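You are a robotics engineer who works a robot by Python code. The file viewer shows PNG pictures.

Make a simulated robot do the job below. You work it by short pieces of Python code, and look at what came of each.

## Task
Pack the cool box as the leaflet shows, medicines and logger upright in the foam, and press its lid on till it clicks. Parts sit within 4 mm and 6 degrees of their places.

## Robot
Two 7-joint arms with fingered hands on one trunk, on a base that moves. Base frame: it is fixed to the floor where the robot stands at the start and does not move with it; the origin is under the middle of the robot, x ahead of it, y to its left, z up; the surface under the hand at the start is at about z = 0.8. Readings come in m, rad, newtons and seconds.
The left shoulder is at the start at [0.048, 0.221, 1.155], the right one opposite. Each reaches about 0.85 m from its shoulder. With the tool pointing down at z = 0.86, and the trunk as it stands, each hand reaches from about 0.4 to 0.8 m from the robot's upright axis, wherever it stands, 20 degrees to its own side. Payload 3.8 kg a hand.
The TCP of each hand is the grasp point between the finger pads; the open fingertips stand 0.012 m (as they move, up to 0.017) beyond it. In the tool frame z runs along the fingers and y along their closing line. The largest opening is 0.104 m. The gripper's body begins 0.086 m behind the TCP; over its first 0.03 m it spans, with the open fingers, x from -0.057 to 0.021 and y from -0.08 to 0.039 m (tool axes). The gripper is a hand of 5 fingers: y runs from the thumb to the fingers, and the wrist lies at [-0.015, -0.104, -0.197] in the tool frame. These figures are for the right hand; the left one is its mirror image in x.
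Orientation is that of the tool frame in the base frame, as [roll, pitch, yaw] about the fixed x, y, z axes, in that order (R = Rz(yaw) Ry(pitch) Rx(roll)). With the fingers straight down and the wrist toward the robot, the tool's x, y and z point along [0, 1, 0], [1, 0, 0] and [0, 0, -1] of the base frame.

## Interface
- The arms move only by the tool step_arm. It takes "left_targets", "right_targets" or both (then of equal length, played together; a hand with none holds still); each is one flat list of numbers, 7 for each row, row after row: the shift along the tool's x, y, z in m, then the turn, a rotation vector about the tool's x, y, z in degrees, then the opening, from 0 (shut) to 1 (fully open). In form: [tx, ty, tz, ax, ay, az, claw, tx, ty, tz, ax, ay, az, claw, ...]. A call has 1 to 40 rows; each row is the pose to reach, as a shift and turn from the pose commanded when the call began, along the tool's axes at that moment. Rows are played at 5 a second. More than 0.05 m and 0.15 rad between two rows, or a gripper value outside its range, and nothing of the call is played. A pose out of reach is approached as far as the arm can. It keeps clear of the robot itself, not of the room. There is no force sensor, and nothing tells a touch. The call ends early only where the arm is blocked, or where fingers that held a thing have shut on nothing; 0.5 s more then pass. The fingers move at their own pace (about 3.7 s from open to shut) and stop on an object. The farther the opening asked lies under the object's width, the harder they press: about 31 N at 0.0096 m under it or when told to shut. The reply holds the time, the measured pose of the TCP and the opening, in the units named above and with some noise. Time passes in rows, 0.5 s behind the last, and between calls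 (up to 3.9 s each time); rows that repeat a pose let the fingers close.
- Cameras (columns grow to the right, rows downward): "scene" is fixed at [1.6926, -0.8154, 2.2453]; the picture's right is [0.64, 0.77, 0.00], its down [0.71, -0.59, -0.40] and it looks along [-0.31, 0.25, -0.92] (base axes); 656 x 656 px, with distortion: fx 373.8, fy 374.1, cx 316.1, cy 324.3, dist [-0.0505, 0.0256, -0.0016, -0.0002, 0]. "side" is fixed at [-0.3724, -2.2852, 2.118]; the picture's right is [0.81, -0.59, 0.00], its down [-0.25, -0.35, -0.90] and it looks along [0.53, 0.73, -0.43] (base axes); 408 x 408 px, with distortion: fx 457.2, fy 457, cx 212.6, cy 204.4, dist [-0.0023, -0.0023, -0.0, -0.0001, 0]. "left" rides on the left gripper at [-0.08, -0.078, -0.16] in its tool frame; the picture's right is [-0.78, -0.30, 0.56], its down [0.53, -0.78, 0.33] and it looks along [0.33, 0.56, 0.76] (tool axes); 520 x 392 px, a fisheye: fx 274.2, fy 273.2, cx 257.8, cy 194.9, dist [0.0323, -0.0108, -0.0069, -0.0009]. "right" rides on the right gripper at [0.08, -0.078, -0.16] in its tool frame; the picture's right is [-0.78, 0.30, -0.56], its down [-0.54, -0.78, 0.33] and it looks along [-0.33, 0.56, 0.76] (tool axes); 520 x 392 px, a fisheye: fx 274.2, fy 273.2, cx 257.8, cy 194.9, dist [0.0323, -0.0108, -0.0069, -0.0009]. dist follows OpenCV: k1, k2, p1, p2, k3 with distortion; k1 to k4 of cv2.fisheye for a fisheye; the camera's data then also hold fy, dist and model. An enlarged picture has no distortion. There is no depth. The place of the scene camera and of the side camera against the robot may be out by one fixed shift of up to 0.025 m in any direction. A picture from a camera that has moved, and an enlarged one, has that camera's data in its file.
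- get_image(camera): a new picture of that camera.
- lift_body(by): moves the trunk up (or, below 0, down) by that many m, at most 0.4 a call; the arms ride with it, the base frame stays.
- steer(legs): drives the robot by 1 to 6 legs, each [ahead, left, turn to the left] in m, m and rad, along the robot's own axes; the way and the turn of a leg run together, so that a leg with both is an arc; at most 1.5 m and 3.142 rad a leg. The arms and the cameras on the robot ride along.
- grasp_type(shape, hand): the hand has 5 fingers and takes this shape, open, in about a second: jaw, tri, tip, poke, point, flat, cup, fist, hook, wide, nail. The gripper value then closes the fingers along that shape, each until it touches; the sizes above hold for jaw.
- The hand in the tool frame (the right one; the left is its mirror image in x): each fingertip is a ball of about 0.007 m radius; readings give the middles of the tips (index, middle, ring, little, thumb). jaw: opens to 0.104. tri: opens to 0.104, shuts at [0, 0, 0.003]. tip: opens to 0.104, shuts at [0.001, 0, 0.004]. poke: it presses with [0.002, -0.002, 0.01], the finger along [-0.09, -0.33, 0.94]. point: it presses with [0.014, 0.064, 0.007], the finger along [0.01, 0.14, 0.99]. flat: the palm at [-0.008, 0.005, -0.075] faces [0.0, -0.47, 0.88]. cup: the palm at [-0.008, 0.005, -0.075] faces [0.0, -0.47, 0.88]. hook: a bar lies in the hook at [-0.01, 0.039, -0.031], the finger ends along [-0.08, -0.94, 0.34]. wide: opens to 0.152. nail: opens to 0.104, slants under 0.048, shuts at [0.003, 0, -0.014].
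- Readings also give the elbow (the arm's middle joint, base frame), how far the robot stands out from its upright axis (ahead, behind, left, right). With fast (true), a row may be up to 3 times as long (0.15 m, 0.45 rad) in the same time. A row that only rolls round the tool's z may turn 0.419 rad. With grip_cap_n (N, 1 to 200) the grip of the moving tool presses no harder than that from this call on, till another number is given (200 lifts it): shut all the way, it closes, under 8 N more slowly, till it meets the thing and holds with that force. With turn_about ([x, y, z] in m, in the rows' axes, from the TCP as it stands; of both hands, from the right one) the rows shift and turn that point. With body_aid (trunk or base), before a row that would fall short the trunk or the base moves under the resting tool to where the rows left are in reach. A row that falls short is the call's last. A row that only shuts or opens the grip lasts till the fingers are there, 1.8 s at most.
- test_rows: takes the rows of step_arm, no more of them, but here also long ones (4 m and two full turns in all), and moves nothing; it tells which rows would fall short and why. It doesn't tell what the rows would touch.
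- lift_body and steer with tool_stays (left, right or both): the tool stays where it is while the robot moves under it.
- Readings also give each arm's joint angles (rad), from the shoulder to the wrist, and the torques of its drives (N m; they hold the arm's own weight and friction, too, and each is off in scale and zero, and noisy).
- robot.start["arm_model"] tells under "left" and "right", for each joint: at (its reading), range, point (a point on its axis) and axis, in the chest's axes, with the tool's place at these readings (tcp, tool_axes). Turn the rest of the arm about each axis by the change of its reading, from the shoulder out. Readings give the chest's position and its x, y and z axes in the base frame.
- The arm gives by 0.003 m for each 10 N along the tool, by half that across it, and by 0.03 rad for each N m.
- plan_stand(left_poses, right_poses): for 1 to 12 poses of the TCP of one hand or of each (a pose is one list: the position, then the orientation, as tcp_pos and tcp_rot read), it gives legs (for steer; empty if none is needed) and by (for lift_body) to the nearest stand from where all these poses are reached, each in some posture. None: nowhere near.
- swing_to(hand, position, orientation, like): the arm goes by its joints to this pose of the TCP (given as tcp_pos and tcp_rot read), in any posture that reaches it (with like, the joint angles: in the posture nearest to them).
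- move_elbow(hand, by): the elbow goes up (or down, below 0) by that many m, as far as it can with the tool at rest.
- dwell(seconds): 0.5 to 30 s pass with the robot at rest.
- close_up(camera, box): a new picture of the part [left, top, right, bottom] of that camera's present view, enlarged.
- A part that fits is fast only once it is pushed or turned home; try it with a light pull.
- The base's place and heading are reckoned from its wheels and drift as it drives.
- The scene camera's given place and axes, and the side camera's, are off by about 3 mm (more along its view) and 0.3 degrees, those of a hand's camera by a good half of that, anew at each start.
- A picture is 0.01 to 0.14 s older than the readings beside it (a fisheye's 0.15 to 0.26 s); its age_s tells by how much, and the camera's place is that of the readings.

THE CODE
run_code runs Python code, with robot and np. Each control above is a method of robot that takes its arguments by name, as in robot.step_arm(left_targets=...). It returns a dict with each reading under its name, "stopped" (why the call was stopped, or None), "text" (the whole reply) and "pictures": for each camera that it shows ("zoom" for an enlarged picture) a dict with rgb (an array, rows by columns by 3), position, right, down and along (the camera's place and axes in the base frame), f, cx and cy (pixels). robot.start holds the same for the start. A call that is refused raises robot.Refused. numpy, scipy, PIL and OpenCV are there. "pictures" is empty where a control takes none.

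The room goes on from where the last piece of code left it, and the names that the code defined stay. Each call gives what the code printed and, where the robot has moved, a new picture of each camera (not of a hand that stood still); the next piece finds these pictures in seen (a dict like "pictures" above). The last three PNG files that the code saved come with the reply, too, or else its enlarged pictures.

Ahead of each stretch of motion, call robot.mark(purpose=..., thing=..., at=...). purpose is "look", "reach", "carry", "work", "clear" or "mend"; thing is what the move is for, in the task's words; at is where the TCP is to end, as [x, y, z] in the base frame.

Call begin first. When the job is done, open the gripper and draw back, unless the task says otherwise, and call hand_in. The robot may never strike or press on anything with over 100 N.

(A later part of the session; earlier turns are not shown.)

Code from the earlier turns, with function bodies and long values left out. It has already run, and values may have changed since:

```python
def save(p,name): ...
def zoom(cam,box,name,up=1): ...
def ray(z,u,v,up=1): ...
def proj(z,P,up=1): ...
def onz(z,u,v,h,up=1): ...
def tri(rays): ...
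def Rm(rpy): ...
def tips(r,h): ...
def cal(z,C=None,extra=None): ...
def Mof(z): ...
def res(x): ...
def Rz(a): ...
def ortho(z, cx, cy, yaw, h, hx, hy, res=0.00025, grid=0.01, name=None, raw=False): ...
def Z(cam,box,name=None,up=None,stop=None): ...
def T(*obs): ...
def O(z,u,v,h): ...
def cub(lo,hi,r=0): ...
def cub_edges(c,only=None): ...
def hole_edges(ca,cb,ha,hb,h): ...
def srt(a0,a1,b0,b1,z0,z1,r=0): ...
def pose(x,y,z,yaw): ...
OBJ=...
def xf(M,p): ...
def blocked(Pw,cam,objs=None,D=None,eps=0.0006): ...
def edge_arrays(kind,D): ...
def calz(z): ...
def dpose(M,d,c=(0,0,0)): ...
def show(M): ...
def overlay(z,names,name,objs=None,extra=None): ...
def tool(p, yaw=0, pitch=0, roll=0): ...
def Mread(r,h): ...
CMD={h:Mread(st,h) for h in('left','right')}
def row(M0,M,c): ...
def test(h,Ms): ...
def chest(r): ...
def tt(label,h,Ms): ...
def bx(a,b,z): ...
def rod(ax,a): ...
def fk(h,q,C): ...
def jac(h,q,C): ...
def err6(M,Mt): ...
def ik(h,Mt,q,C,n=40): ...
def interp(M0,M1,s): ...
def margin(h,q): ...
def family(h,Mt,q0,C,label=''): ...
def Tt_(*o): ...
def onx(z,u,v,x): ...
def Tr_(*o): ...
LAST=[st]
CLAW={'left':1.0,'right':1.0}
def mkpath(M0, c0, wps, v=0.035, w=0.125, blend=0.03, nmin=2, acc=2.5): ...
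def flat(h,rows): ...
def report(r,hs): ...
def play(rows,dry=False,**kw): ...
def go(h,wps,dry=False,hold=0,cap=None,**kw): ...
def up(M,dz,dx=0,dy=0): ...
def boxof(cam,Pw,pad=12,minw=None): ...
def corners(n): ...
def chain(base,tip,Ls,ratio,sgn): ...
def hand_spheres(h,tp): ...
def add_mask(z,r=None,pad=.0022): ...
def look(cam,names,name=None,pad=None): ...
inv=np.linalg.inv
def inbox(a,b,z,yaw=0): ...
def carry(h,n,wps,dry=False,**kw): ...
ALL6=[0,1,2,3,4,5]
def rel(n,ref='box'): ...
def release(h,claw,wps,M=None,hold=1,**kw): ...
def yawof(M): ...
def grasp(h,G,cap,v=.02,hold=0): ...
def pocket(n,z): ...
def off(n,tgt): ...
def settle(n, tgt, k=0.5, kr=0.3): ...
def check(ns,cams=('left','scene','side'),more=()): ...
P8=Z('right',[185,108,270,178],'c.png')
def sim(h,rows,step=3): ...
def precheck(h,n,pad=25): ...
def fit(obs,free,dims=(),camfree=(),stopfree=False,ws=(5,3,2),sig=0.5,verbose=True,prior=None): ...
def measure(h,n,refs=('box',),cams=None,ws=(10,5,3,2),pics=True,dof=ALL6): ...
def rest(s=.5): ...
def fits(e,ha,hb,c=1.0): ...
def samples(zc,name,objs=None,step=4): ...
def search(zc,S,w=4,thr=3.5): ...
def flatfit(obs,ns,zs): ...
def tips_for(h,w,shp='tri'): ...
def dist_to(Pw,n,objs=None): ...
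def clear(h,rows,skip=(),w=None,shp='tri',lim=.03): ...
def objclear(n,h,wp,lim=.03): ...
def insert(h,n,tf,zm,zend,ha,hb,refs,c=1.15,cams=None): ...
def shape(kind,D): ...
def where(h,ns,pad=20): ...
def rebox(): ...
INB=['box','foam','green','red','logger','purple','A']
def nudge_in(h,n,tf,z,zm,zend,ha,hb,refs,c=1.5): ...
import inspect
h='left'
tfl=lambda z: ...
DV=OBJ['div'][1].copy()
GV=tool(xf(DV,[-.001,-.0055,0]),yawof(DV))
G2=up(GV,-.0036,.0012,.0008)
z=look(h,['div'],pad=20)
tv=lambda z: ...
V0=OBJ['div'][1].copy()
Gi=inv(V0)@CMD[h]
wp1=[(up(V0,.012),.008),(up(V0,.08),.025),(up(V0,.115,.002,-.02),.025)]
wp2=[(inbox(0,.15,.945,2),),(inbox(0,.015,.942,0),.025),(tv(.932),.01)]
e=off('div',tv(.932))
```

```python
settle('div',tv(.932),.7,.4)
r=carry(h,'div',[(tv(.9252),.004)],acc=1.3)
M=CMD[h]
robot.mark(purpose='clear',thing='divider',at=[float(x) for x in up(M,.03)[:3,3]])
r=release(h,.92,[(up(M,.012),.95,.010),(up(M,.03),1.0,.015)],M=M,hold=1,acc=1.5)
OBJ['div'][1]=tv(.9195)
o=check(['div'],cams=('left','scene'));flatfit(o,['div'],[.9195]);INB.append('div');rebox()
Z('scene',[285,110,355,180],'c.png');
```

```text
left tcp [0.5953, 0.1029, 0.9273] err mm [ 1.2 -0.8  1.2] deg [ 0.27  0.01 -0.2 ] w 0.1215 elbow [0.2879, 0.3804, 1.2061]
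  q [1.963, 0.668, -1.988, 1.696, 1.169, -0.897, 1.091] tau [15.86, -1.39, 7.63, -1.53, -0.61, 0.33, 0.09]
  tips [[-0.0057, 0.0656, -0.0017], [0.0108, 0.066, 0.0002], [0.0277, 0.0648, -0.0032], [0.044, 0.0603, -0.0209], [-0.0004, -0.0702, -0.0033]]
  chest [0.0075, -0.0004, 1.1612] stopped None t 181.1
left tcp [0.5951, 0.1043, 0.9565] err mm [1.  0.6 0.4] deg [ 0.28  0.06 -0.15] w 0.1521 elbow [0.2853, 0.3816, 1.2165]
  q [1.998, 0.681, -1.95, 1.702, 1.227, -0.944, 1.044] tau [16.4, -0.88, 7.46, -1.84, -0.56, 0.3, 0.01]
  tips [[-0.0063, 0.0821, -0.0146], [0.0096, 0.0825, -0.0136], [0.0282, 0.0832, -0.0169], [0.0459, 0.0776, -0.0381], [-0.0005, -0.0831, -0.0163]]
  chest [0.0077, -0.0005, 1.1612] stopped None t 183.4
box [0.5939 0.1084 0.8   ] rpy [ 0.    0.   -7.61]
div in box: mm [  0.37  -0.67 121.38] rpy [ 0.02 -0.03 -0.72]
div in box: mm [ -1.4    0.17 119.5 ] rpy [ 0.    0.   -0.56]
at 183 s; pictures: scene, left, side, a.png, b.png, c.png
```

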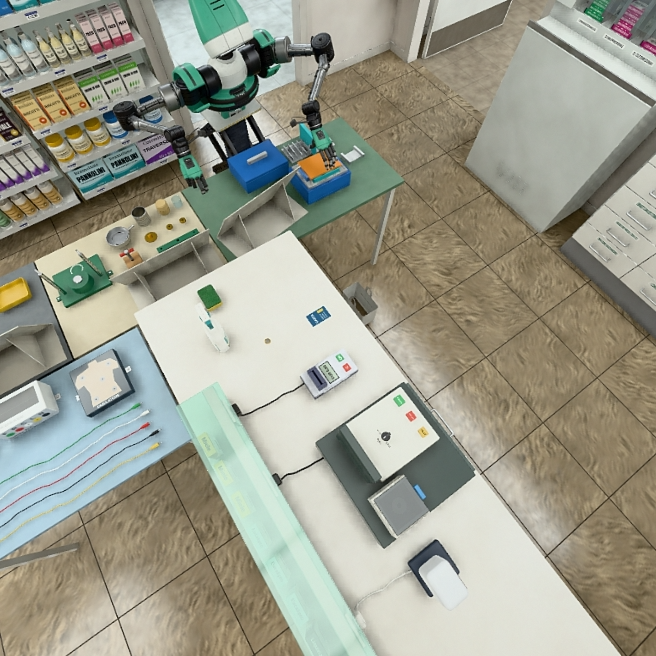

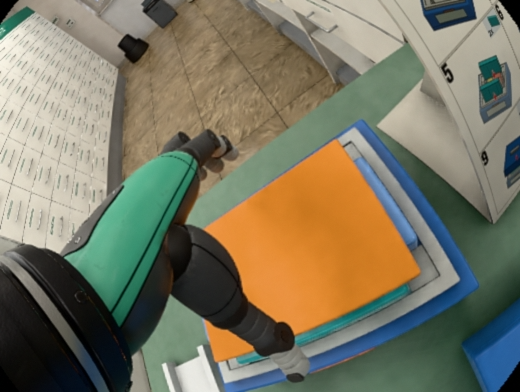

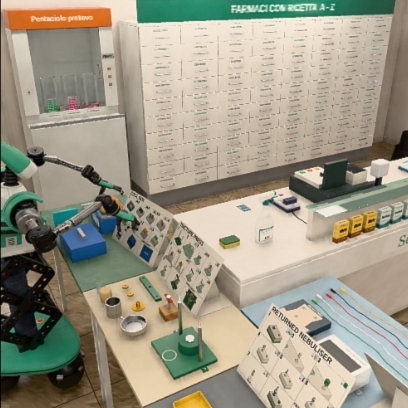

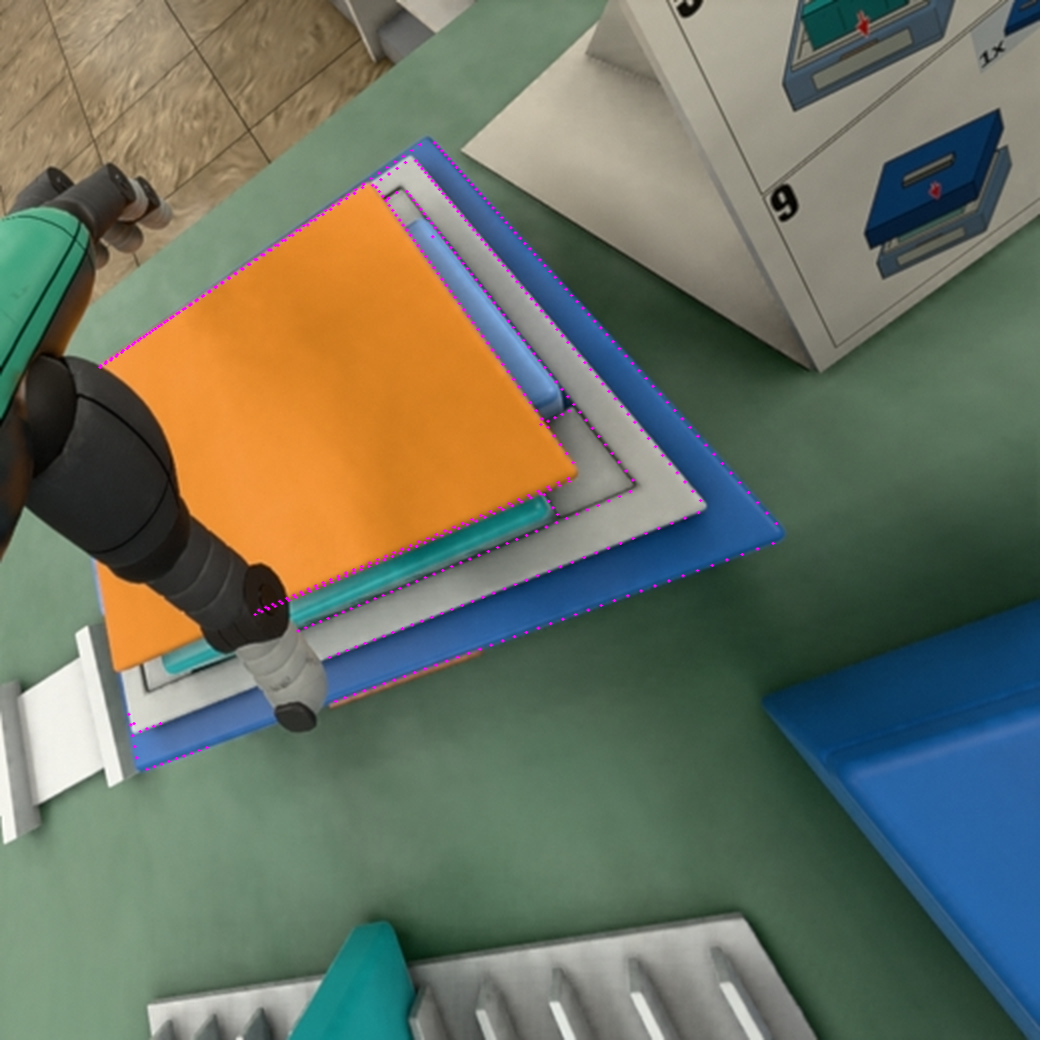

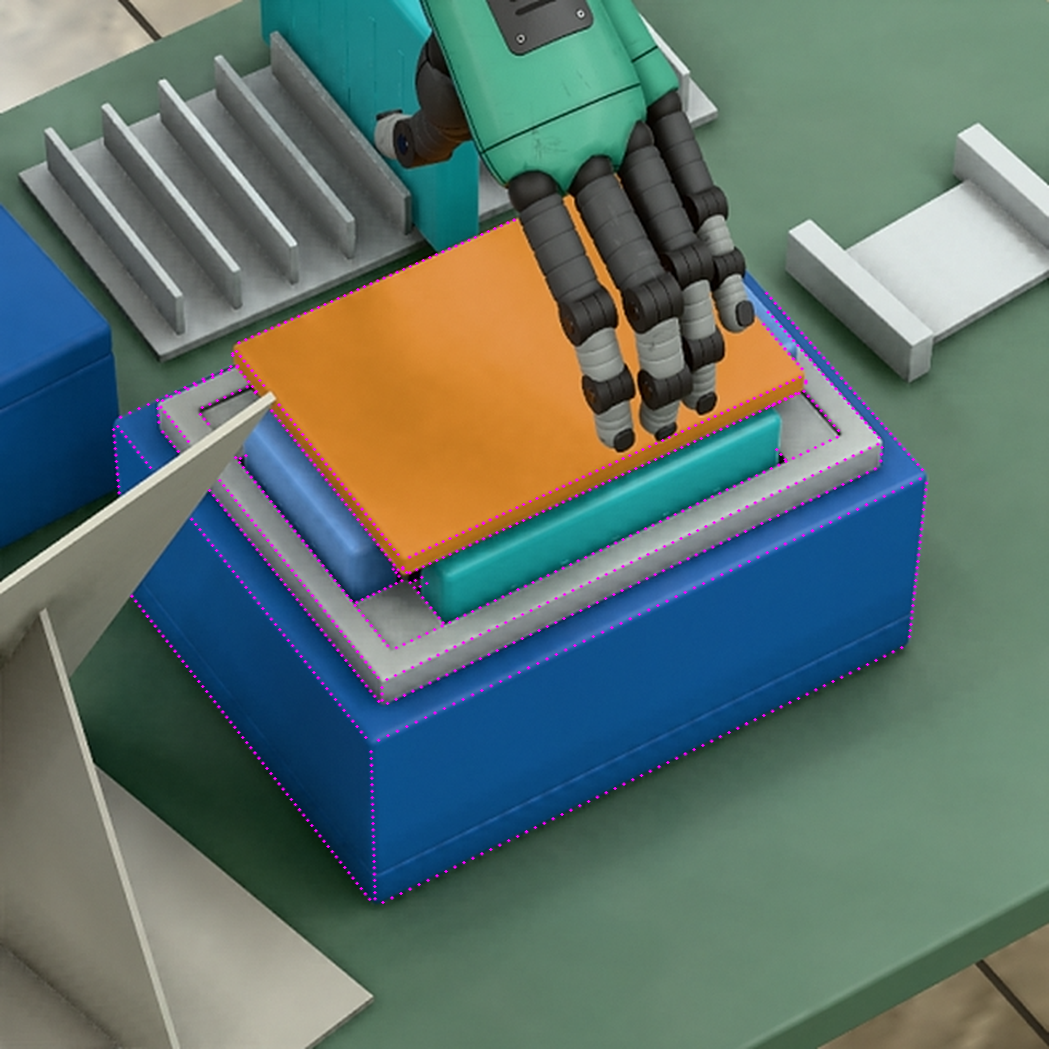

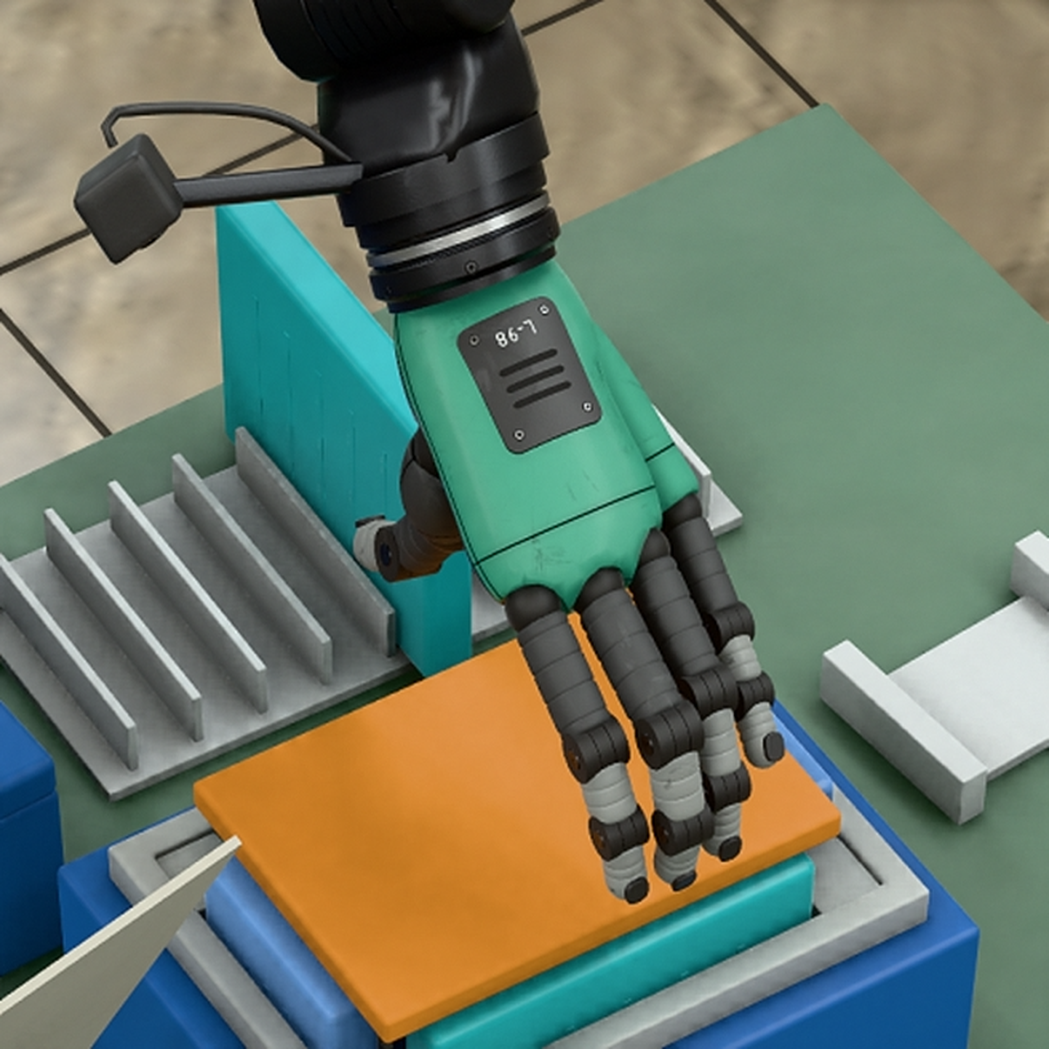

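```python
obs=[(look(c,['box','div']),['box','div','A','B','E']) for c in('left','scene')]
fit(obs,{'div':ALL6,'A':[0,1,2,5],'B':[0,1,2,5],'E':[0,1,5]},stopfree=True,ws=(6,3,2))
for n in('div','A','B','E'):print(rel(n))
qL=np.array(LAST[0]['left_joint angles']);qR=np.array(LAST[0]['right_joint angles']);C=chest(LAST[0])
print(qL,qR,robot.start['arm_model']['right']['range'],LAST[0]['right_elbow'] if 'right_elbow' in LAST[0] else list(LAST[0]))
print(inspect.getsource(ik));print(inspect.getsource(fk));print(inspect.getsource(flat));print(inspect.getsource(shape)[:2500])
from PIL import Image
Image.fromarray(P8['rgb'] if isinstance(P8,dict) else P8).save('a.png')
```

```text
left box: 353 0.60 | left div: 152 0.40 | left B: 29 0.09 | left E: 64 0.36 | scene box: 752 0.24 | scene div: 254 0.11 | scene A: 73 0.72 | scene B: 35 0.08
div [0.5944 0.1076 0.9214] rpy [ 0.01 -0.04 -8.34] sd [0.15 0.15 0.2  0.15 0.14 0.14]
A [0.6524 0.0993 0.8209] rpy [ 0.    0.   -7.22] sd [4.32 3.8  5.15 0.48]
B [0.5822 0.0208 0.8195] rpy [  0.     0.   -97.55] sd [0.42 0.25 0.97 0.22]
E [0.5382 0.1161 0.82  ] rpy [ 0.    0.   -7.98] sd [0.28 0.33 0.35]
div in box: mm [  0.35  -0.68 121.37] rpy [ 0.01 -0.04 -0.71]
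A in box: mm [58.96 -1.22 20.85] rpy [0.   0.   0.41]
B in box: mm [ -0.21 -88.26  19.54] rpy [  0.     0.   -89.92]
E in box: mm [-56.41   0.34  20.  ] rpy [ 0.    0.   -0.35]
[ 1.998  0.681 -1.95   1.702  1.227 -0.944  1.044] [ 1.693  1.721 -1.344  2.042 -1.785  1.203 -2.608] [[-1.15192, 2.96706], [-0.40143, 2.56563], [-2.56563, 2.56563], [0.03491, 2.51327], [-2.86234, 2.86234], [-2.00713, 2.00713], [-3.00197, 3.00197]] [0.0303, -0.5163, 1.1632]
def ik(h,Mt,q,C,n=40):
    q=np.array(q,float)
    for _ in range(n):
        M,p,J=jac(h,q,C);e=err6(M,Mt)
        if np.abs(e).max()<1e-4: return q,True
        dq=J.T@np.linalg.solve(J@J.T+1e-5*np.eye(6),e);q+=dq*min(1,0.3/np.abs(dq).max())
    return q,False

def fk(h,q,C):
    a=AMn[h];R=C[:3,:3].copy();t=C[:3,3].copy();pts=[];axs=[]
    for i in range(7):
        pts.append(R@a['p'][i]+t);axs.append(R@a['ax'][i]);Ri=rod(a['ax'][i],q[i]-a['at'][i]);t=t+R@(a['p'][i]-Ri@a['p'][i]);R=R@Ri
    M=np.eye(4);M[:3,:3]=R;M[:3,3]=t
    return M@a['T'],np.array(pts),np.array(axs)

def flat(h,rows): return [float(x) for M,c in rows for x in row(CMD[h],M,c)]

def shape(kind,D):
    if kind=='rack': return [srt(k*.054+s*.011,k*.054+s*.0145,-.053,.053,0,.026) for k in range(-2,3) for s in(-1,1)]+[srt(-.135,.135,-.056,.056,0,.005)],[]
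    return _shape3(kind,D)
at 183 s; pictures: a.png
```

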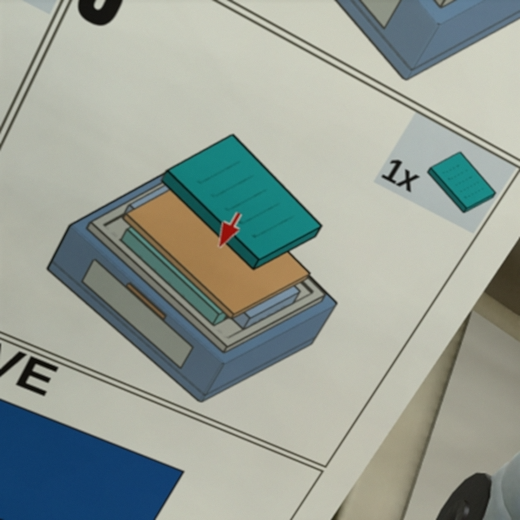

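```python
OBJ['A'][1]=inbox(.0585,-.0005,.82,0);OBJ['E'][1]=inbox(-.0588,-.0008,.82,0);OBJ['B'][1]=inbox(-.0004,-.0882,.82,-90)
OBJ['div'][1]=inbox(0,-.0004,.9205,-.65)
C0=OBJ['C'][1].copy()
def TR(**kw):
    n=max(len(v) for v in kw.values())
    a={k+'_targets':flat(k,[(m,CLAW[k]) if not isinstance(m,tuple) else m for m in v+[v[-1]]*(n-len(v))]) for k,v in kw.items()}
    try: t=robot.test_rows(**a)['text']
    except robot.Refused as e: t=str(e)
    return ' / '.join(l for l in t.split('\n') if 'fingertips' not in l)[:520]
def solve_all(h,Mt,n=60,seed=0):
    rg=np.array(robot.start['arm_model'][h]['range']);rs=np.random.RandomState(seed);out=[]
    for _ in range(n):
        q,ok=ik(h,Mt,rs.uniform(rg[:,0],rg[:,1]),C,60);q=(q+np.pi)%(2*np.pi)-np.pi
        if ok and margin(h,q).min()>.03: out.append((margin(h,q).min(),q,fk(h,q,C)[1][3]))
    out.sort(key=lambda a:-a[0]);return out
GR=tool(xf(C0,[0,0,.0885]),81.4)
for m,q_,el in solve_all('right',GR)[:8]: print(round(m,2),q_.round(2),el.round(2))
print(TR(right=[tool([.40,-.15,1.02],30),up(GR,.05),GR,up(GR,.05),tool([.45,.1,1.1],40)]))
```

```text
0.31 [ 0.93 -0.09 -1.08  1.65  0.79 -1.39 -0.09] [ 0.26 -0.17  0.96]
0.3 [ 0.91 -0.1  -1.06  1.65  0.77 -1.41 -0.1 ] [ 0.26 -0.17  0.96]
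0.29 [ 2.1  -0.11 -2.1   1.65  1.81 -0.38  0.25] [ 0.32 -0.16  1.25]
0.23 [ 0.8  -0.17 -0.97  1.65  0.67 -1.48 -0.19] [ 0.24 -0.15  0.94]
0.22 [ 0.78 -0.18 -0.96  1.65  0.65 -1.49 -0.21] [ 0.23 -0.15  0.94]
0.16 [ 1.94 -0.03 -1.96  1.65 -1.54  0.54 -2.84] [ 0.33 -0.19  1.21]
0.16 [ 1.96 -0.04 -1.98  1.65 -1.52  0.51 -2.84] [ 0.33 -0.18  1.22]
0.15 [ 2.3  -0.25 -2.26  1.65  2.43 -0.19 -0.16] [ 0.29 -0.13  1.3 ]
right hand would fall short: row 5 (row 5: the arm would meet the other arm; short by 0.098 m and 0.332 rad; the last pose is in reach with the trunk moved by -0.1 m; with body_aid the robot looks for a place from which the rows are in reach)
at 183 s; pictures: scene, side
```

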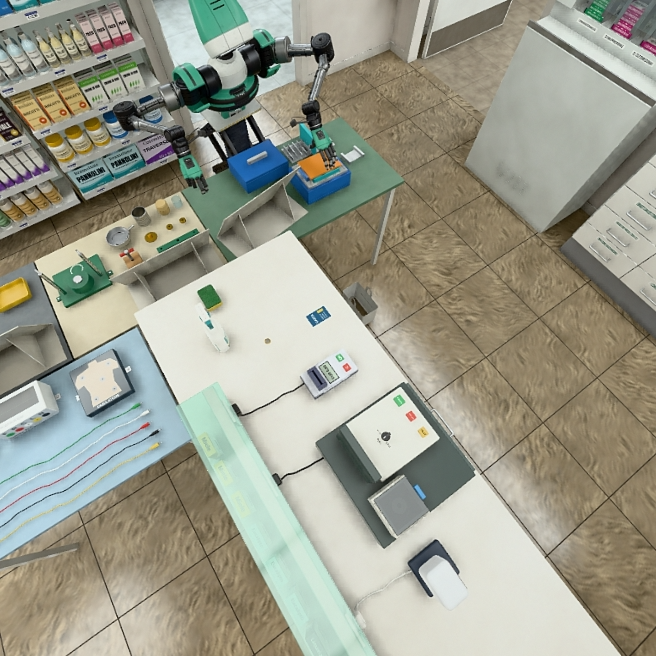

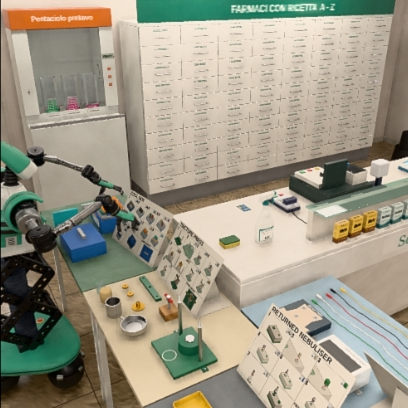

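```python
dg,dt=.022,.013
def taker_in_giver(dg,dt,back=0):
    T=np.eye(4);T[:3,1]=[0,0,1];T[:3,2]=[0,-1,0];T[:3,0]=np.cross(T[:3,1],T[:3,2]);T[:3,3]=[dg+dt,.003+back,.0388];return T
GR=tool(xf(C0,[-.001,dg,.0885]),81.4)
PinG=inv(GR)@C0;print(xf(PinG,[0,0,.0497]).round(4))
def wide_tips(h,gap):
    y=gap/2+.007
    f=lambda ys,zs: np.interp(y,ys,zs)
    t=np.array([[-.006,y,f([.055,.06,.067,.073,.083],[.003,.002,-.003,-.006,-.0145])],[.011,y,f([.055,.06,.067,.073,.083],[.004,.0035,0,-.0047,-.0136])],[.028,y,f([.055,.06,.067,.073,.083],[0,0,-.003,-.009,-.017])],[.044,y-.004,f([.055,.06,.067,.073,.083],[-.016,-.019,-.023,-.03,-.038])],[0,-y,f([.055,.06,.067,.073,.083],[.002,.001,-.003,-.007,-.016])]])
    return t*[1 if h=='left' else -1,1,1]
_tips_for=tips_for
def tips_for(h,w,shp='tri'):
    return wide_tips(h,w) if shp=='wide' else _tips_for(h,w,shp)
def hh(ML,gapL,MR,wR):
    SL_=hand_spheres('left',wide_tips('left',gapL));SR_=hand_spheres('right',_tips_for('right',wR))
    d=np.linalg.norm(xf(ML,SL_[:,:3])[:,None]-xf(MR,SR_[:,:3])[None],axis=2)-SL_[:,3][:,None]-SR_[:,3][None]
    i,j=np.unravel_index(d.argmin(),d.shape);return round(float(d.min()),4),(SL_[i,:3]*1000).round().tolist(),(SR_[j,:3]*1000).round().tolist()
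for back,gap in((0,.099),(0,.12),(.02,.12),(.04,.12),(.06,.12)): print(back,gap,hh(taker_in_giver(dg,dt,back),gap,np.eye(4),.016))
for roll in(-20,20): print(roll,xf(tool([0,0,0],81.4,0,roll)@PinG,[0,0,.0497]).round(3))
def arm(h,Ms,q):
    rg=np.array(robot.start['arm_model'][h]['range']);q=np.array(q,float);M0=fk(h,q,C)[0];out=[]
    for Mt in Ms:
        mm=9
        for s in np.linspace(0,1,13)[1:]:
            Mi=interp(M0,Mt,s)
            for _ in range(2):
                M,p,J=jac(h,q,C);nv=np.linalg.svd(J)[2][-1];g=np.exp(-(q-rg[:,0])/.2)-np.exp(-(rg[:,1]-q)/.2)
                q=q+nv*np.clip(nv@g*.3,-.05,.05);q,ok=ik(h,Mi,q,C)
            mm=min(mm,margin(h,q).min() if ok else -1)
        p=fk(h,q,C)[1];out.append((round(mm,2),q.round(2).tolist(),p[3].round(2).tolist()));M0=Mt
    return out
for yaw,pit,roll in((81,0,0),(81,0,-20),(70,0,-20),(90,10,-20),(100,10,-20)):
    HG=tool([.39,.18,1.03],yaw,pit,roll);HT=HG@taker_in_giver(dg,dt)
    PinT=inv(HT)@HG@PinG
    print('==',yaw,pit,roll)
    print(' R',arm('right',[up(GR,.04),GR,HG],qR)[1:])
    print(' L',arm('left',[HG@taker_in_giver(dg,dt,.18),HT,tool([.594,.12,.94],-7.6)],qL))
    print(TR(right=[tool([.40,-.15,1.02],30),up(GR,.05),GR,HG,HG,HG],left=[interp(CMD['left'],HG@taker_in_giver(dg,dt,.18),.6)]+[HG@taker_in_giver(dg,dt,b) for b in(.18,.18,.18,.06,0)]))
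```

```text
[ 0.022  -0.001   0.0388]
0 0.099 (0.008, [0.0, -55.0, -25.0], [9.0, 26.0, -18.0])
0 0.12 (0.0079, [0.0, -62.0, -30.0], [9.0, 29.0, -28.0])
0.02 0.12 (0.0091, [0.0, -66.0, -8.0], [9.0, 29.0, -28.0])
0.04 0.12 (0.0137, [0.0, -67.0, -3.0], [9.0, 30.0, -33.0])
0.06 0.12 (0.0274, [0.0, -67.0, -3.0], [9.0, 30.0, -33.0])
-20 [-0.007  0.    -0.044]
20 [-0.034  0.004 -0.029]
== 81 0 0
 R [(np.float64(0.02), [1.75, 0.03, -1.79, 1.58, -1.64, 0.71, -2.96], [0.34, -0.2, 1.16]), (np.float64(-0.04), [1.83, 0.19, -1.5, 1.69, -1.5, 1.01, -3.04], [0.34, -0.25, 1.2])]
 L [(np.float64(0.36), [1.78, 1.56, -1.82, 1.49, 2.48, -1.64, 1.3], [0.08, 0.51, 1.15]), (np.float64(0.38), [1.7, 1.58, -1.76, 2.07, 2.42, -1.21, 1.64], [0.07, 0.51, 1.15]), (np.float64(0.5), [1.83, 0.74, -1.79, 1.71, 1.11, -1.03, 1.01], [0.28, 0.4, 1.18])]
right hand would fall short: row 4, 5, 6 (row 4: joint 7 at its end (1 is at the shoulder); short by 0.036 m and 0.0 rad; another posture of the arm reaches the last pose; with body_aid the robot looks for a place from which the rows are in reach)
== 81 0 -20
 R [(np.float64(0.02), [1.75, 0.03, -1.79, 1.58, -1.64, 0.71, -2.96], [0.34, -0.2, 1.16]), (np.float64(0.07), [2.17, 0.15, -1.76, 1.87, -1.72, 0.81, -2.76], [0.31, -0.24, 1.28])]
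 L [(np.float64(0.3), [1.7, 1.61, -1.8, 1.54, 2.56, -1.42, 0.96], [0.06, 0.51, 1.15]), (np.float64(0.31), [1.66, 1.63, -1.78, 2.11, 2.43, -0.97, 1.3], [0.06, 0.51, 1.15]), (np.float64(0.45), [1.84, 0.74, -1.79, 1.71, 1.11, -1.03, 1.01], [0.28, 0.4, 1.18])]
every row is in reach
== 70 0 -20
 R [(np.float64(0.02), [1.75, 0.03, -1.79, 1.58, -1.64, 0.71, -2.96], [0.34, -0.2, 1.16]), (np.float64(0.1), [2.17, 0.1, -1.73, 1.87, -1.83, 0.95, -2.51], [0.31, -0.22, 1.28])]
 L [(np.float64(0.29), [1.64, 1.35, -1.74, 1.25, 2.57, -1.61, 0.85], [0.14, 0.5, 1.15]), (np.float64(0.3), [1.52, 1.51, -1.63, 1.96, 2.47, -1.15, 1.17], [0.09, 0.51, 1.15]), (np.float64(0.5), [1.77, 0.75, -1.71, 1.71, 1.08, -1.07, 0.99], [0.28, 0.4, 1.17])]
every row is in reach
== 90 10 -20
 R [(np.float64(0.02), [1.75, 0.03, -1.79, 1.58, -1.64, 0.71, -2.96], [0.34, -0.2, 1.16]), (np.float64(0.06), [2.2, 0.27, -1.87, 1.96, -1.76, 0.49, -2.83], [0.31, -0.27, 1.29])]
 L [(np.float64(0.57), [1.9, 1.86, -1.77, 1.83, 2.3, -1.39, 1.27], [-0.01, 0.51, 1.14]), (np.float64(0.24), [1.77, 1.74, -1.79, 2.28, 2.11, -0.92, 1.66], [0.03, 0.51, 1.15]), (np.float64(0.29), [1.84, 0.74, -1.79, 1.71, 1.11, -1.03, 1.01], [0.28, 0.4, 1.18])]
every row is in reach
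== 100 10 -20
 R [(np.float64(0.02), [1.75, 0.03, -1.79, 1.58, -1.64, 0.71, -2.96], [0.34, -0.2, 1.16]), (np.float64(-0.31), [1.97, 0.33, -1.69, 1.9, -1.56, 0.6, -3.31], [0.32, -0.29, 1.23])]
 L [(np.float64(0.44), [1.92, 2.09, -1.76, 2.05, 2.22, -1.3, 1.43], [-0.07, 0.49, 1.13]), (np.float64(0.11), [1.75, 1.83, -1.79, 2.41, 1.95, -0.8, 1.9], [0.0, 0.51, 1.15]), (np.float64(0.17), [1.82, 0.74, -1.77, 1.71, 1.1, -1.03, 1.01], [0.28, 0.4, 1.18])]
right hand would fall short: row 4, 5, 6 (row 4: joint 7 at its end (1 is at the shoulder); short by 0.092 m and 0.332 rad; another posture of the arm reaches the last pose; with body_aid the robot looks for a place from which the rows are in reach)
at 183 s; pictures: scene, side
```

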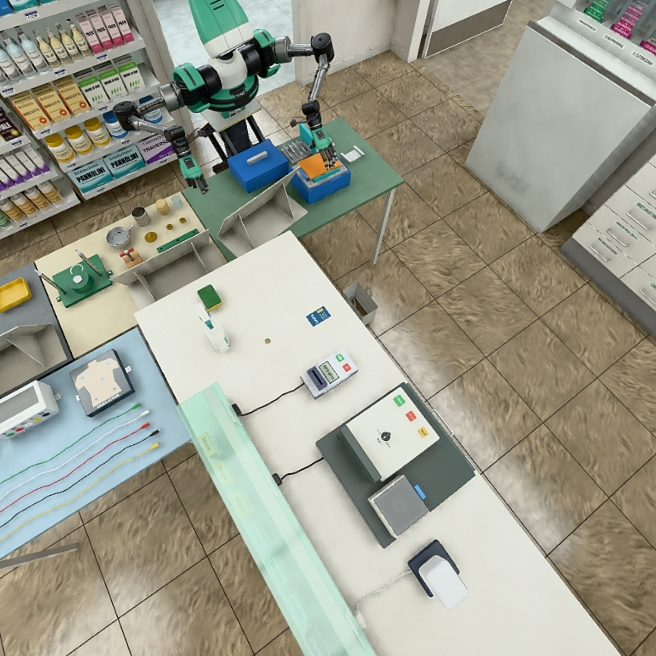

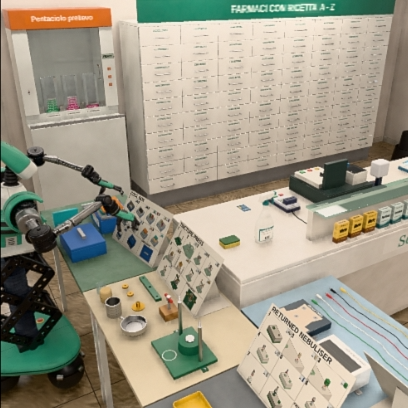

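```python
def TK(P,back=0,dt_=None):
    T=np.eye(4);T[:3,1]=[0,0,-1];T[:3,2]=[1,0,0];T[:3,0]=np.cross(T[:3,1],T[:3,2]);T[:3,3]=[-.003-back,-(dt if dt_ is None else dt_),.0497];return P@T
def CF(z,a=0,b=0):
    P=np.eye(4);P[:3,0]=[0,0,-1];P[:3,2]=[-1,0,0];P[:3,1]=np.cross(P[:3,2],P[:3,0]);P[:3,3]=[.0497,0,.010];return inbox(a,b,z,0)@P
def aa(ML,gapL,MR,wR): return hh(ML,gapL,MR,wR)[0]
GR=tool(xf(C0,[-.001,dg,.0885]),81.4,0,-5);PinG=inv(GR)@C0
HG=tool([.395,.215,1.03],78,0,-24);PH=HG@PinG
print('centre',xf(PH,[0,0,.0497]).round(3),'corners',xf(PH,np.array([[0,s*.075,z] for s in(-1,1) for z in(0,.1)])).round(3).tolist())
WL=TK(PH,.10);print(WL[:3,3])
for b,g in((0,.099),(0,.12),(.02,.12)): print(hh(TK(PH,b),g,HG,.016))
rowsL=mkpath(CMD['left'],1.0,[(up(interp(CMD['left'],WL,.35),.02,.01,.02),.95),(WL,.82)],w=.11)
wpR=[(tool([.40,-.12,1.01],35),.4),(up(GR,.06,0,-.01),.34),(up(GR,.03),.34,.015)]
rowsR=mkpath(CMD['right'],CLAW['right'],wpR,v=.033)
n=max(len(rowsL),len(rowsR));print(len(rowsL),len(rowsR))
print([aa(rowsL[min(i,len(rowsL)-1)][0],.14,rowsR[min(i,len(rowsR)-1)][0],.04) for i in range(0,n,2)])
clear('left',rowsL,w=.14,shp='wide',lim=.06);clear('right',rowsR,lim=.08)
play({'left':rowsL,'right':rowsR},dry=True)
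print([aa(WL,.125,m,.016) for m in(GR,up(GR,.05),up(GR,.1),HG)])
print(' R',arm('right',[up(GR,.04),GR,up(GR,.05),HG],qR))
print(' L',arm('left',[WL,TK(PH),TK(CF(.93))],qL))
print(TR(right=[tool([.40,-.12,1.01],35),up(GR,.05),GR,up(GR,.05),HG,HG],left=[interp(CMD['left'],WL,.6),WL,WL,WL,WL,TK(PH)]))
```

```text
centre [0.387 0.216 0.986] corners [[0.333, 0.227, 0.915], [0.301, 0.234, 1.009], [0.472, 0.198, 0.964], [0.44, 0.204, 1.058]]
[0.3962 0.319  0.9819]
(0.0063, [0.0, -55.0, -25.0], [9.0, 26.0, -18.0])
(0.0053, [0.0, -62.0, -30.0], [9.0, 29.0, -28.0])
(0.0063, [0.0, -66.0, -8.0], [9.0, 30.0, -33.0])
20 25
[0.3493, 0.3515, 0.3658, 0.3872, 0.3641, 0.3164, 0.2717, 0.2308, 0.1935, 0.1517, 0.0947, 0.0614, 0.0533]
clear {'box': (0.0417, 9, [11.0, 77.0, -8.0]), 'green': (0.0469, 5, [11.0, 77.0, -8.0]), 'red': (0.0551, 1, [-6.0, 77.0, -9.0]), 'A': (0.0355, 3, [11.0, 77.0, -8.0]), 'E': (0.0422, 0, [0.0, -77.0, -11.0]), 'div': (0.0234, 5, [11.0, 77.0, -8.0]), 'logger': (0.0442, 3, [11.0, 77.0, -8.0]), 'D': (0.0303, 7, [11.0, 77.0, -8.0])}
clear {'lid': (0.0794, 14, [-0.0, -27.0, 3.0]), 'C': (0.0135, 24, [-0.0, -25.0, 3.0])}
25 rows: every row is in reach
[0.0417, 0.0604, 0.0522, 0.0596]
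 R [(np.float64(0.08), [1.66, 0.06, -1.6, 1.65, -1.84, 0.92, -2.92], [0.34, -0.21, 1.14]), (np.float64(0.09), [1.83, 0.01, -1.86, 1.63, -1.74, 0.66, -2.84], [0.34, -0.2, 1.18]), (np.float64(0.12), [1.92, 0.03, -1.8, 1.65, -1.62, 0.72, -2.88], [0.33, -0.2, 1.21]), (np.float64(0.15), [2.19, 0.01, -1.77, 1.77, -1.81, 0.86, -2.65], [0.31, -0.19, 1.29])]
 L [(np.float64(0.32), [1.7, 1.59, -1.79, 1.66, 2.54, -1.37, 1.03], [0.07, 0.51, 1.15]), (np.float64(0.33), [1.65, 1.62, -1.75, 1.99, 2.48, -1.11, 1.21], [0.06, 0.51, 1.15]), (np.float64(0.49), [1.83, 0.74, -1.77, 1.71, 1.11, -1.03, 1.0], [0.28, 0.4, 1.18])]
every row is in reach
at 183 s; pictures: scene, side
```

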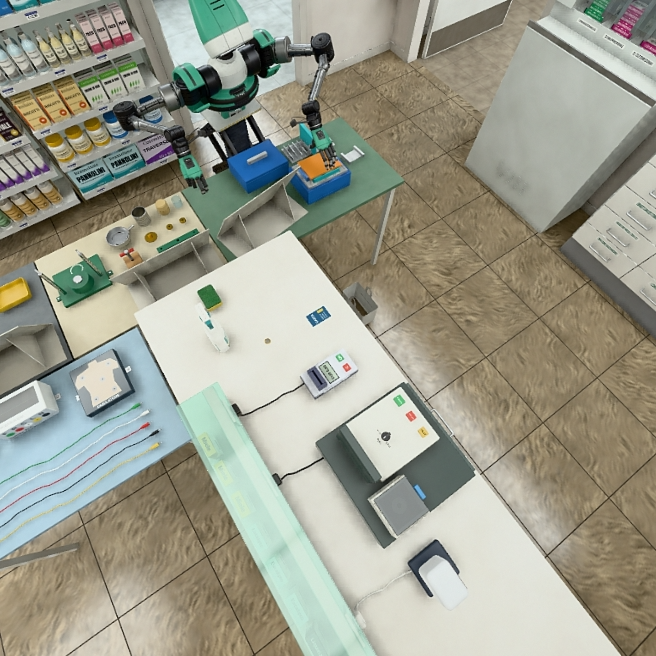

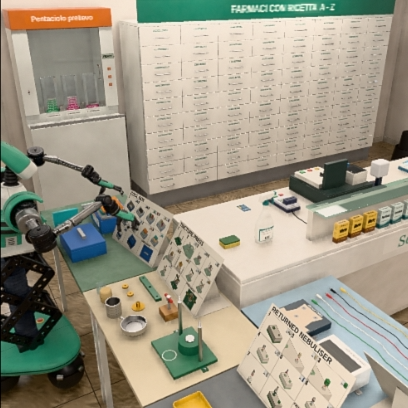

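```python
robot.mark(purpose='reach',thing='top cold pack',at=[float(x) for x in GR[:3,3]])
r=play({'left':rowsL,'right':rowsR+[rowsR[-1]]})
e=where('right',['C'])
Z('scene',[255,85,355,185],'b.png');
z=look('left',['C'],pad=40);overlay(z,['C'],'c.png',extra=tips(LAST[0],'right'))
```

```text
left tcp [0.3968, 0.3189, 0.9831] err mm [ 0.6 -0.1  1.2] deg [-0.07 -0.07 -0.05] w 0.1252 elbow [0.0714, 0.5144, 1.1466]
  q [1.752, 1.597, -1.84, 1.66, 2.539, -1.367, 1.035] tau [7.49, -1.46, 7.33, 0.41, 0.95, -0.13, -0.01]
  tips [[-0.0059, 0.0692, -0.0042], [0.0106, 0.0697, -0.0023], [0.0272, 0.0707, -0.0053], [0.0438, 0.0672, -0.0274], [-0.0006, -0.0705, -0.0044]]
right tcp [0.3803, 0.2232, 0.9234] err mm [ 0.8  0.3 -0.2] deg [0.1  0.06 0.09] w 0.0366 elbow [0.3399, -0.209, 1.1183]
  q [1.578, 0.059, -1.553, 1.653, -1.901, 0.969, -2.939] tau [15.2, -0.68, 8.92, 1.02, -0.38, -0.86, 0.13]
  tips [[0.0078, 0.025, 0.0045], [-0.0089, 0.0243, 0.0039], [-0.0252, -0.0066, -0.0557], [-0.0362, -0.0081, -0.0613], [-0.0001, -0.0258, 0.0025]]
  chest [0.0079, -0.0002, 1.1607] stopped None t 188.7
right C: 141 0.51
seen tcp minus commanded mm [1.4 0.  1. ]
at 189 s; pictures: scene, right, left, side, a.png, b.png, c.png
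```

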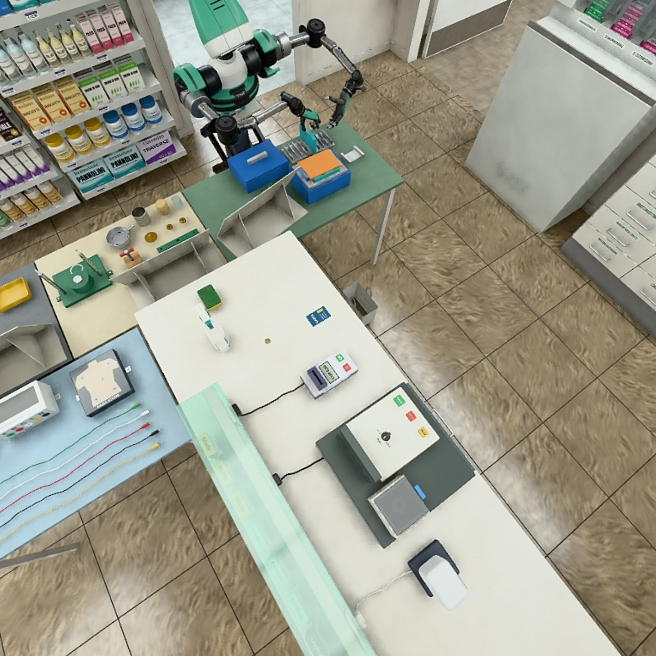

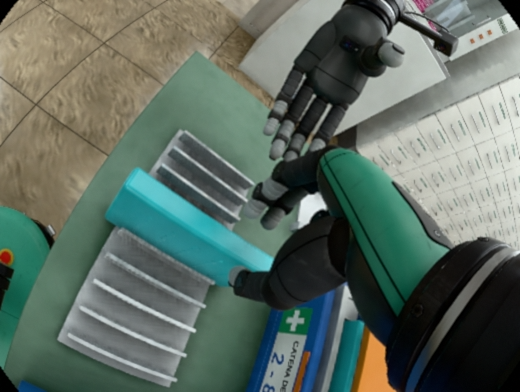

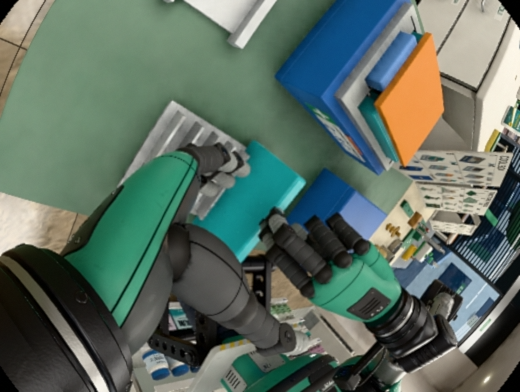

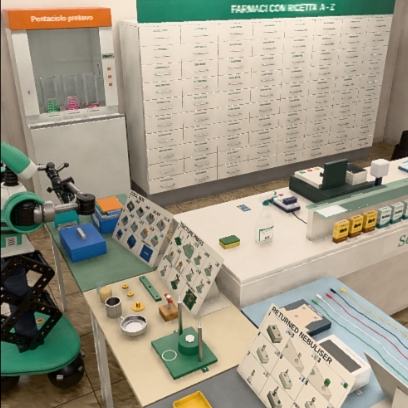

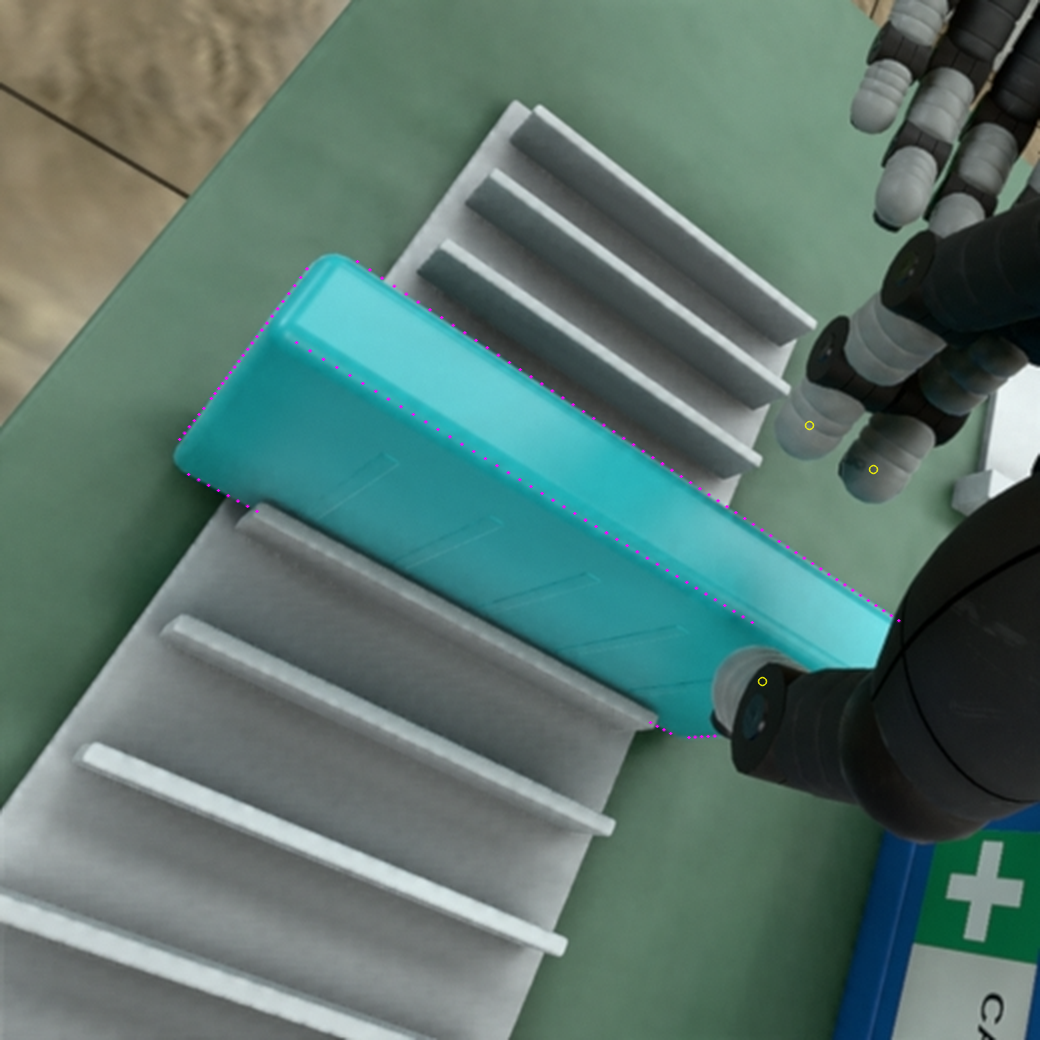

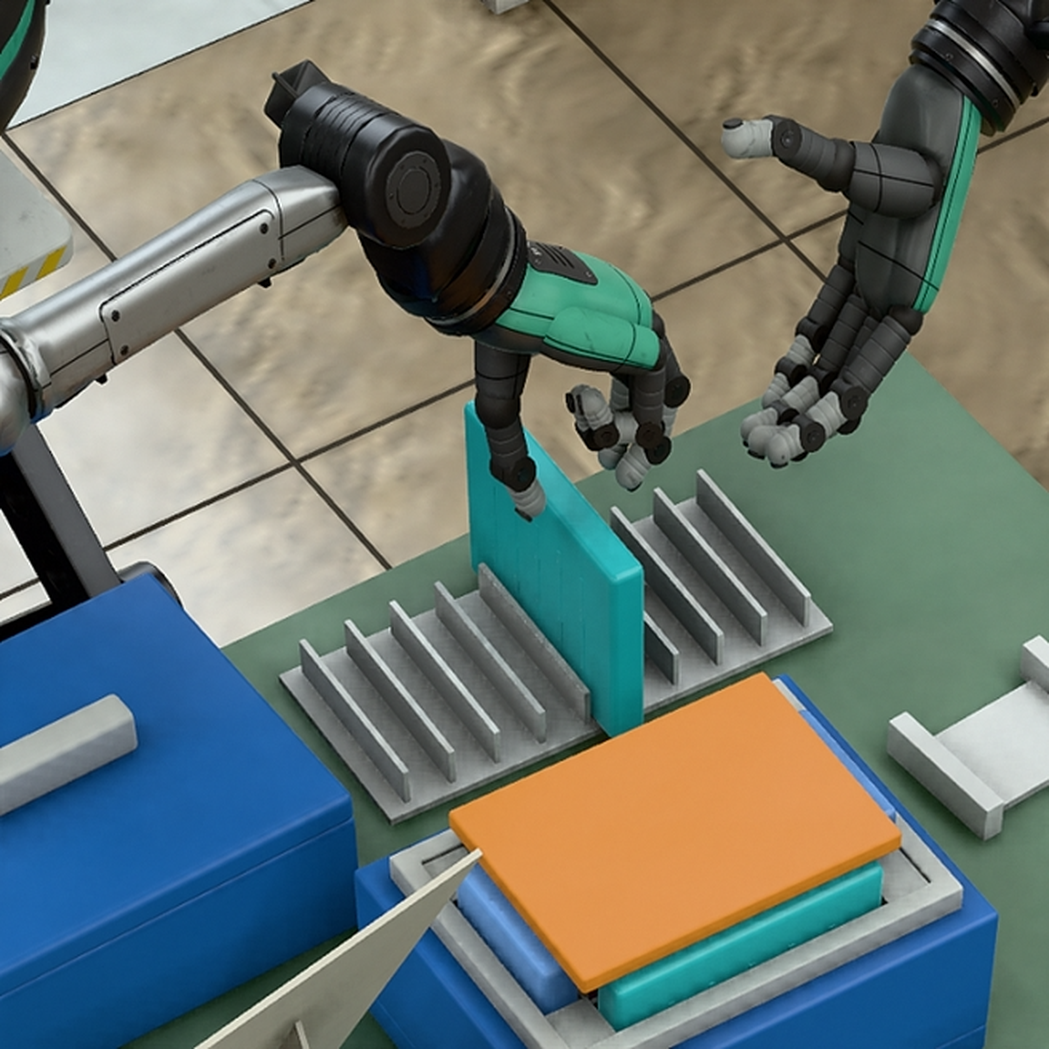

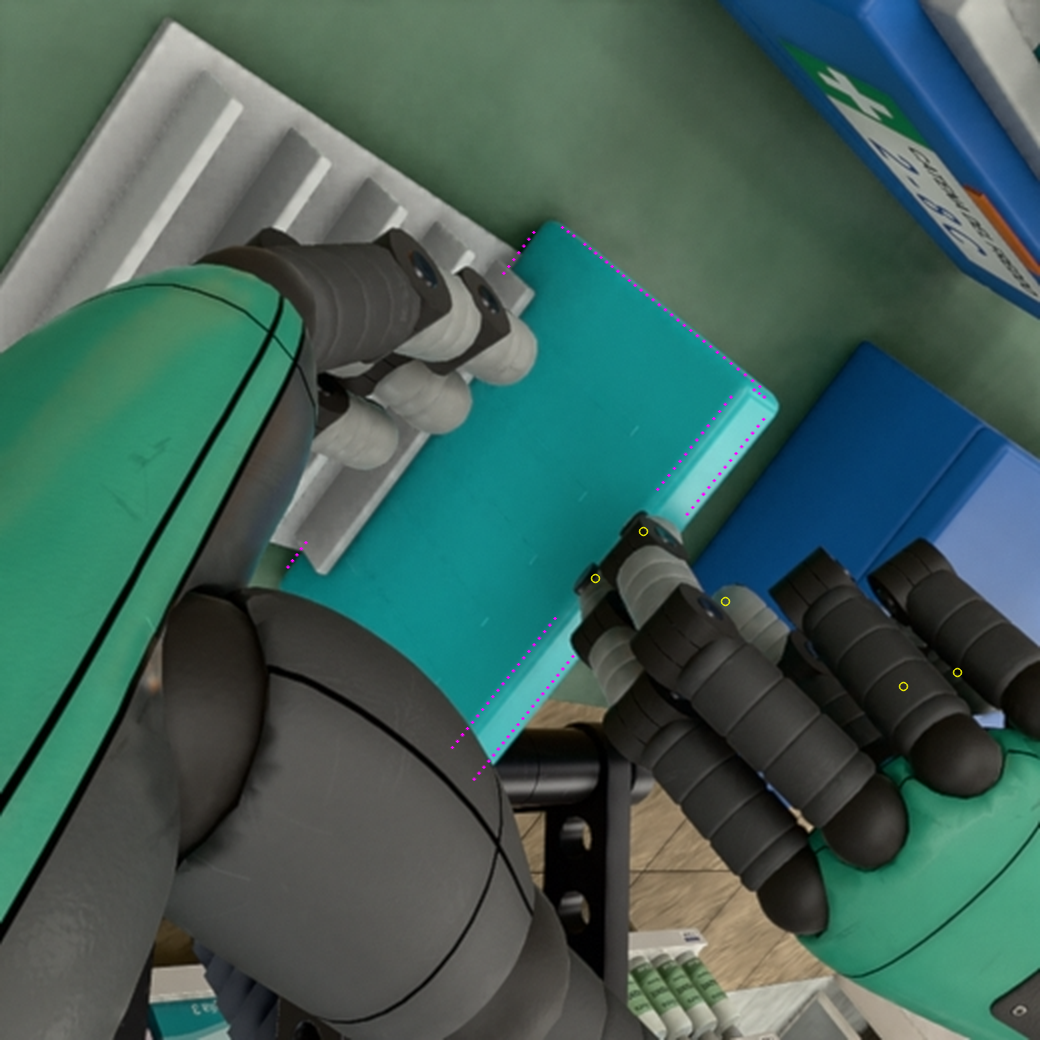

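```python
G2=up(GR,-.001,-.001,0)
r=grasp('right',G2,21,hold=1)
robot.mark(purpose='carry',thing='top cold pack',at=[float(x) for x in HG[:3,3]])
wp=[(up(G2,.025),0,.012),(up(interp(G2,HG,.5),.01),0,.022),(HG,0,.022)]
r=go('right',wp,hold=1,w=.08)
OBJ['C'][1]=CMD['right']@PinG
def measC(cams=('left','right','scene'),ws=(20,14,10,5,3,2)):
    obs=[];pics=[]
    for c in cams:
        z=look(c,['C']+(['box'] if c=='scene' else []),pad=25 if c!='scene' else None);obs.append((z,['C']+(['box','div'] if c=='scene' else [])));pics.append(obs[-1])
        if c=='left': obs.append((look(c,['box']),['box','div']))
    fit(obs,{'C':ALL6},stopfree=True,ws=ws)
    for (z,ns),f in zip(pics,'abc'): overlay(z,ns,f+'.png',extra=np.r_[tips(LAST[0],'left'),tips(LAST[0],'right')])
    return obs
o=measC();e=off('C',PH)
```

```text
right tcp [0.378, 0.2225, 0.8933] err mm [-0.5 -0.4  0.7] deg [ 0.21  0.04 -0.01] w 0.0134 elbow [0.3348, -0.2077, 1.1052]
  q [1.534, 0.061, -1.6, 1.644, -1.957, 0.92, -2.929] tau [15.53, -1.55, 8.77, 1.37, -0.26, -0.71, 0.09]
  tips [[0.0089, 0.0142, 0.0043], [-0.009, 0.0139, 0.0033], [-0.0244, -0.0071, -0.0626], [-0.0356, -0.0073, -0.0677], [0.0002, -0.0149, 0.0027]]
  chest [0.0079, -0.0002, 1.1607] stopped None t 191.8
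right tcp [0.3954, 0.2123, 1.0306] err mm [ 0.4 -2.7  0.6] deg [-0.08  0.01 -0.16] w 0.0135 elbow [0.3391, -0.2026, 1.1976]
  q [1.84, 0.037, -1.497, 1.778, -2.037, 1.164, -2.775] tau [16.21, 1.47, 10.27, -1.3, -0.97, -0.66, 0.07]
  tips [[0.0089, 0.0142, 0.0043], [-0.009, 0.0139, 0.0033], [-0.026, -0.0055, -0.0654], [-0.0363, -0.0062, -0.0703], [0.0002, -0.0149, 0.0027]]
  chest [0.009, 0.0009, 1.1612] stopped None t 194.3
left C: 181 0.31 | left box: 669 0.21 | left div: 279 0.26 | right C: 155 0.23 | scene C: 118 0.20 | scene box: 686 0.30 | scene div: 237 0.28
C [0.4058 0.2107 0.9406] rpy [  20.14    0.36 -103.43] sd [0.16 0.19 0.17 0.16 0.11 0.11]
OFF C [ 0.99  3.73  0.26  1.15 -0.12 -1.44]
at 194 s; pictures: scene, right, side, a.png, b.png, c.png
```

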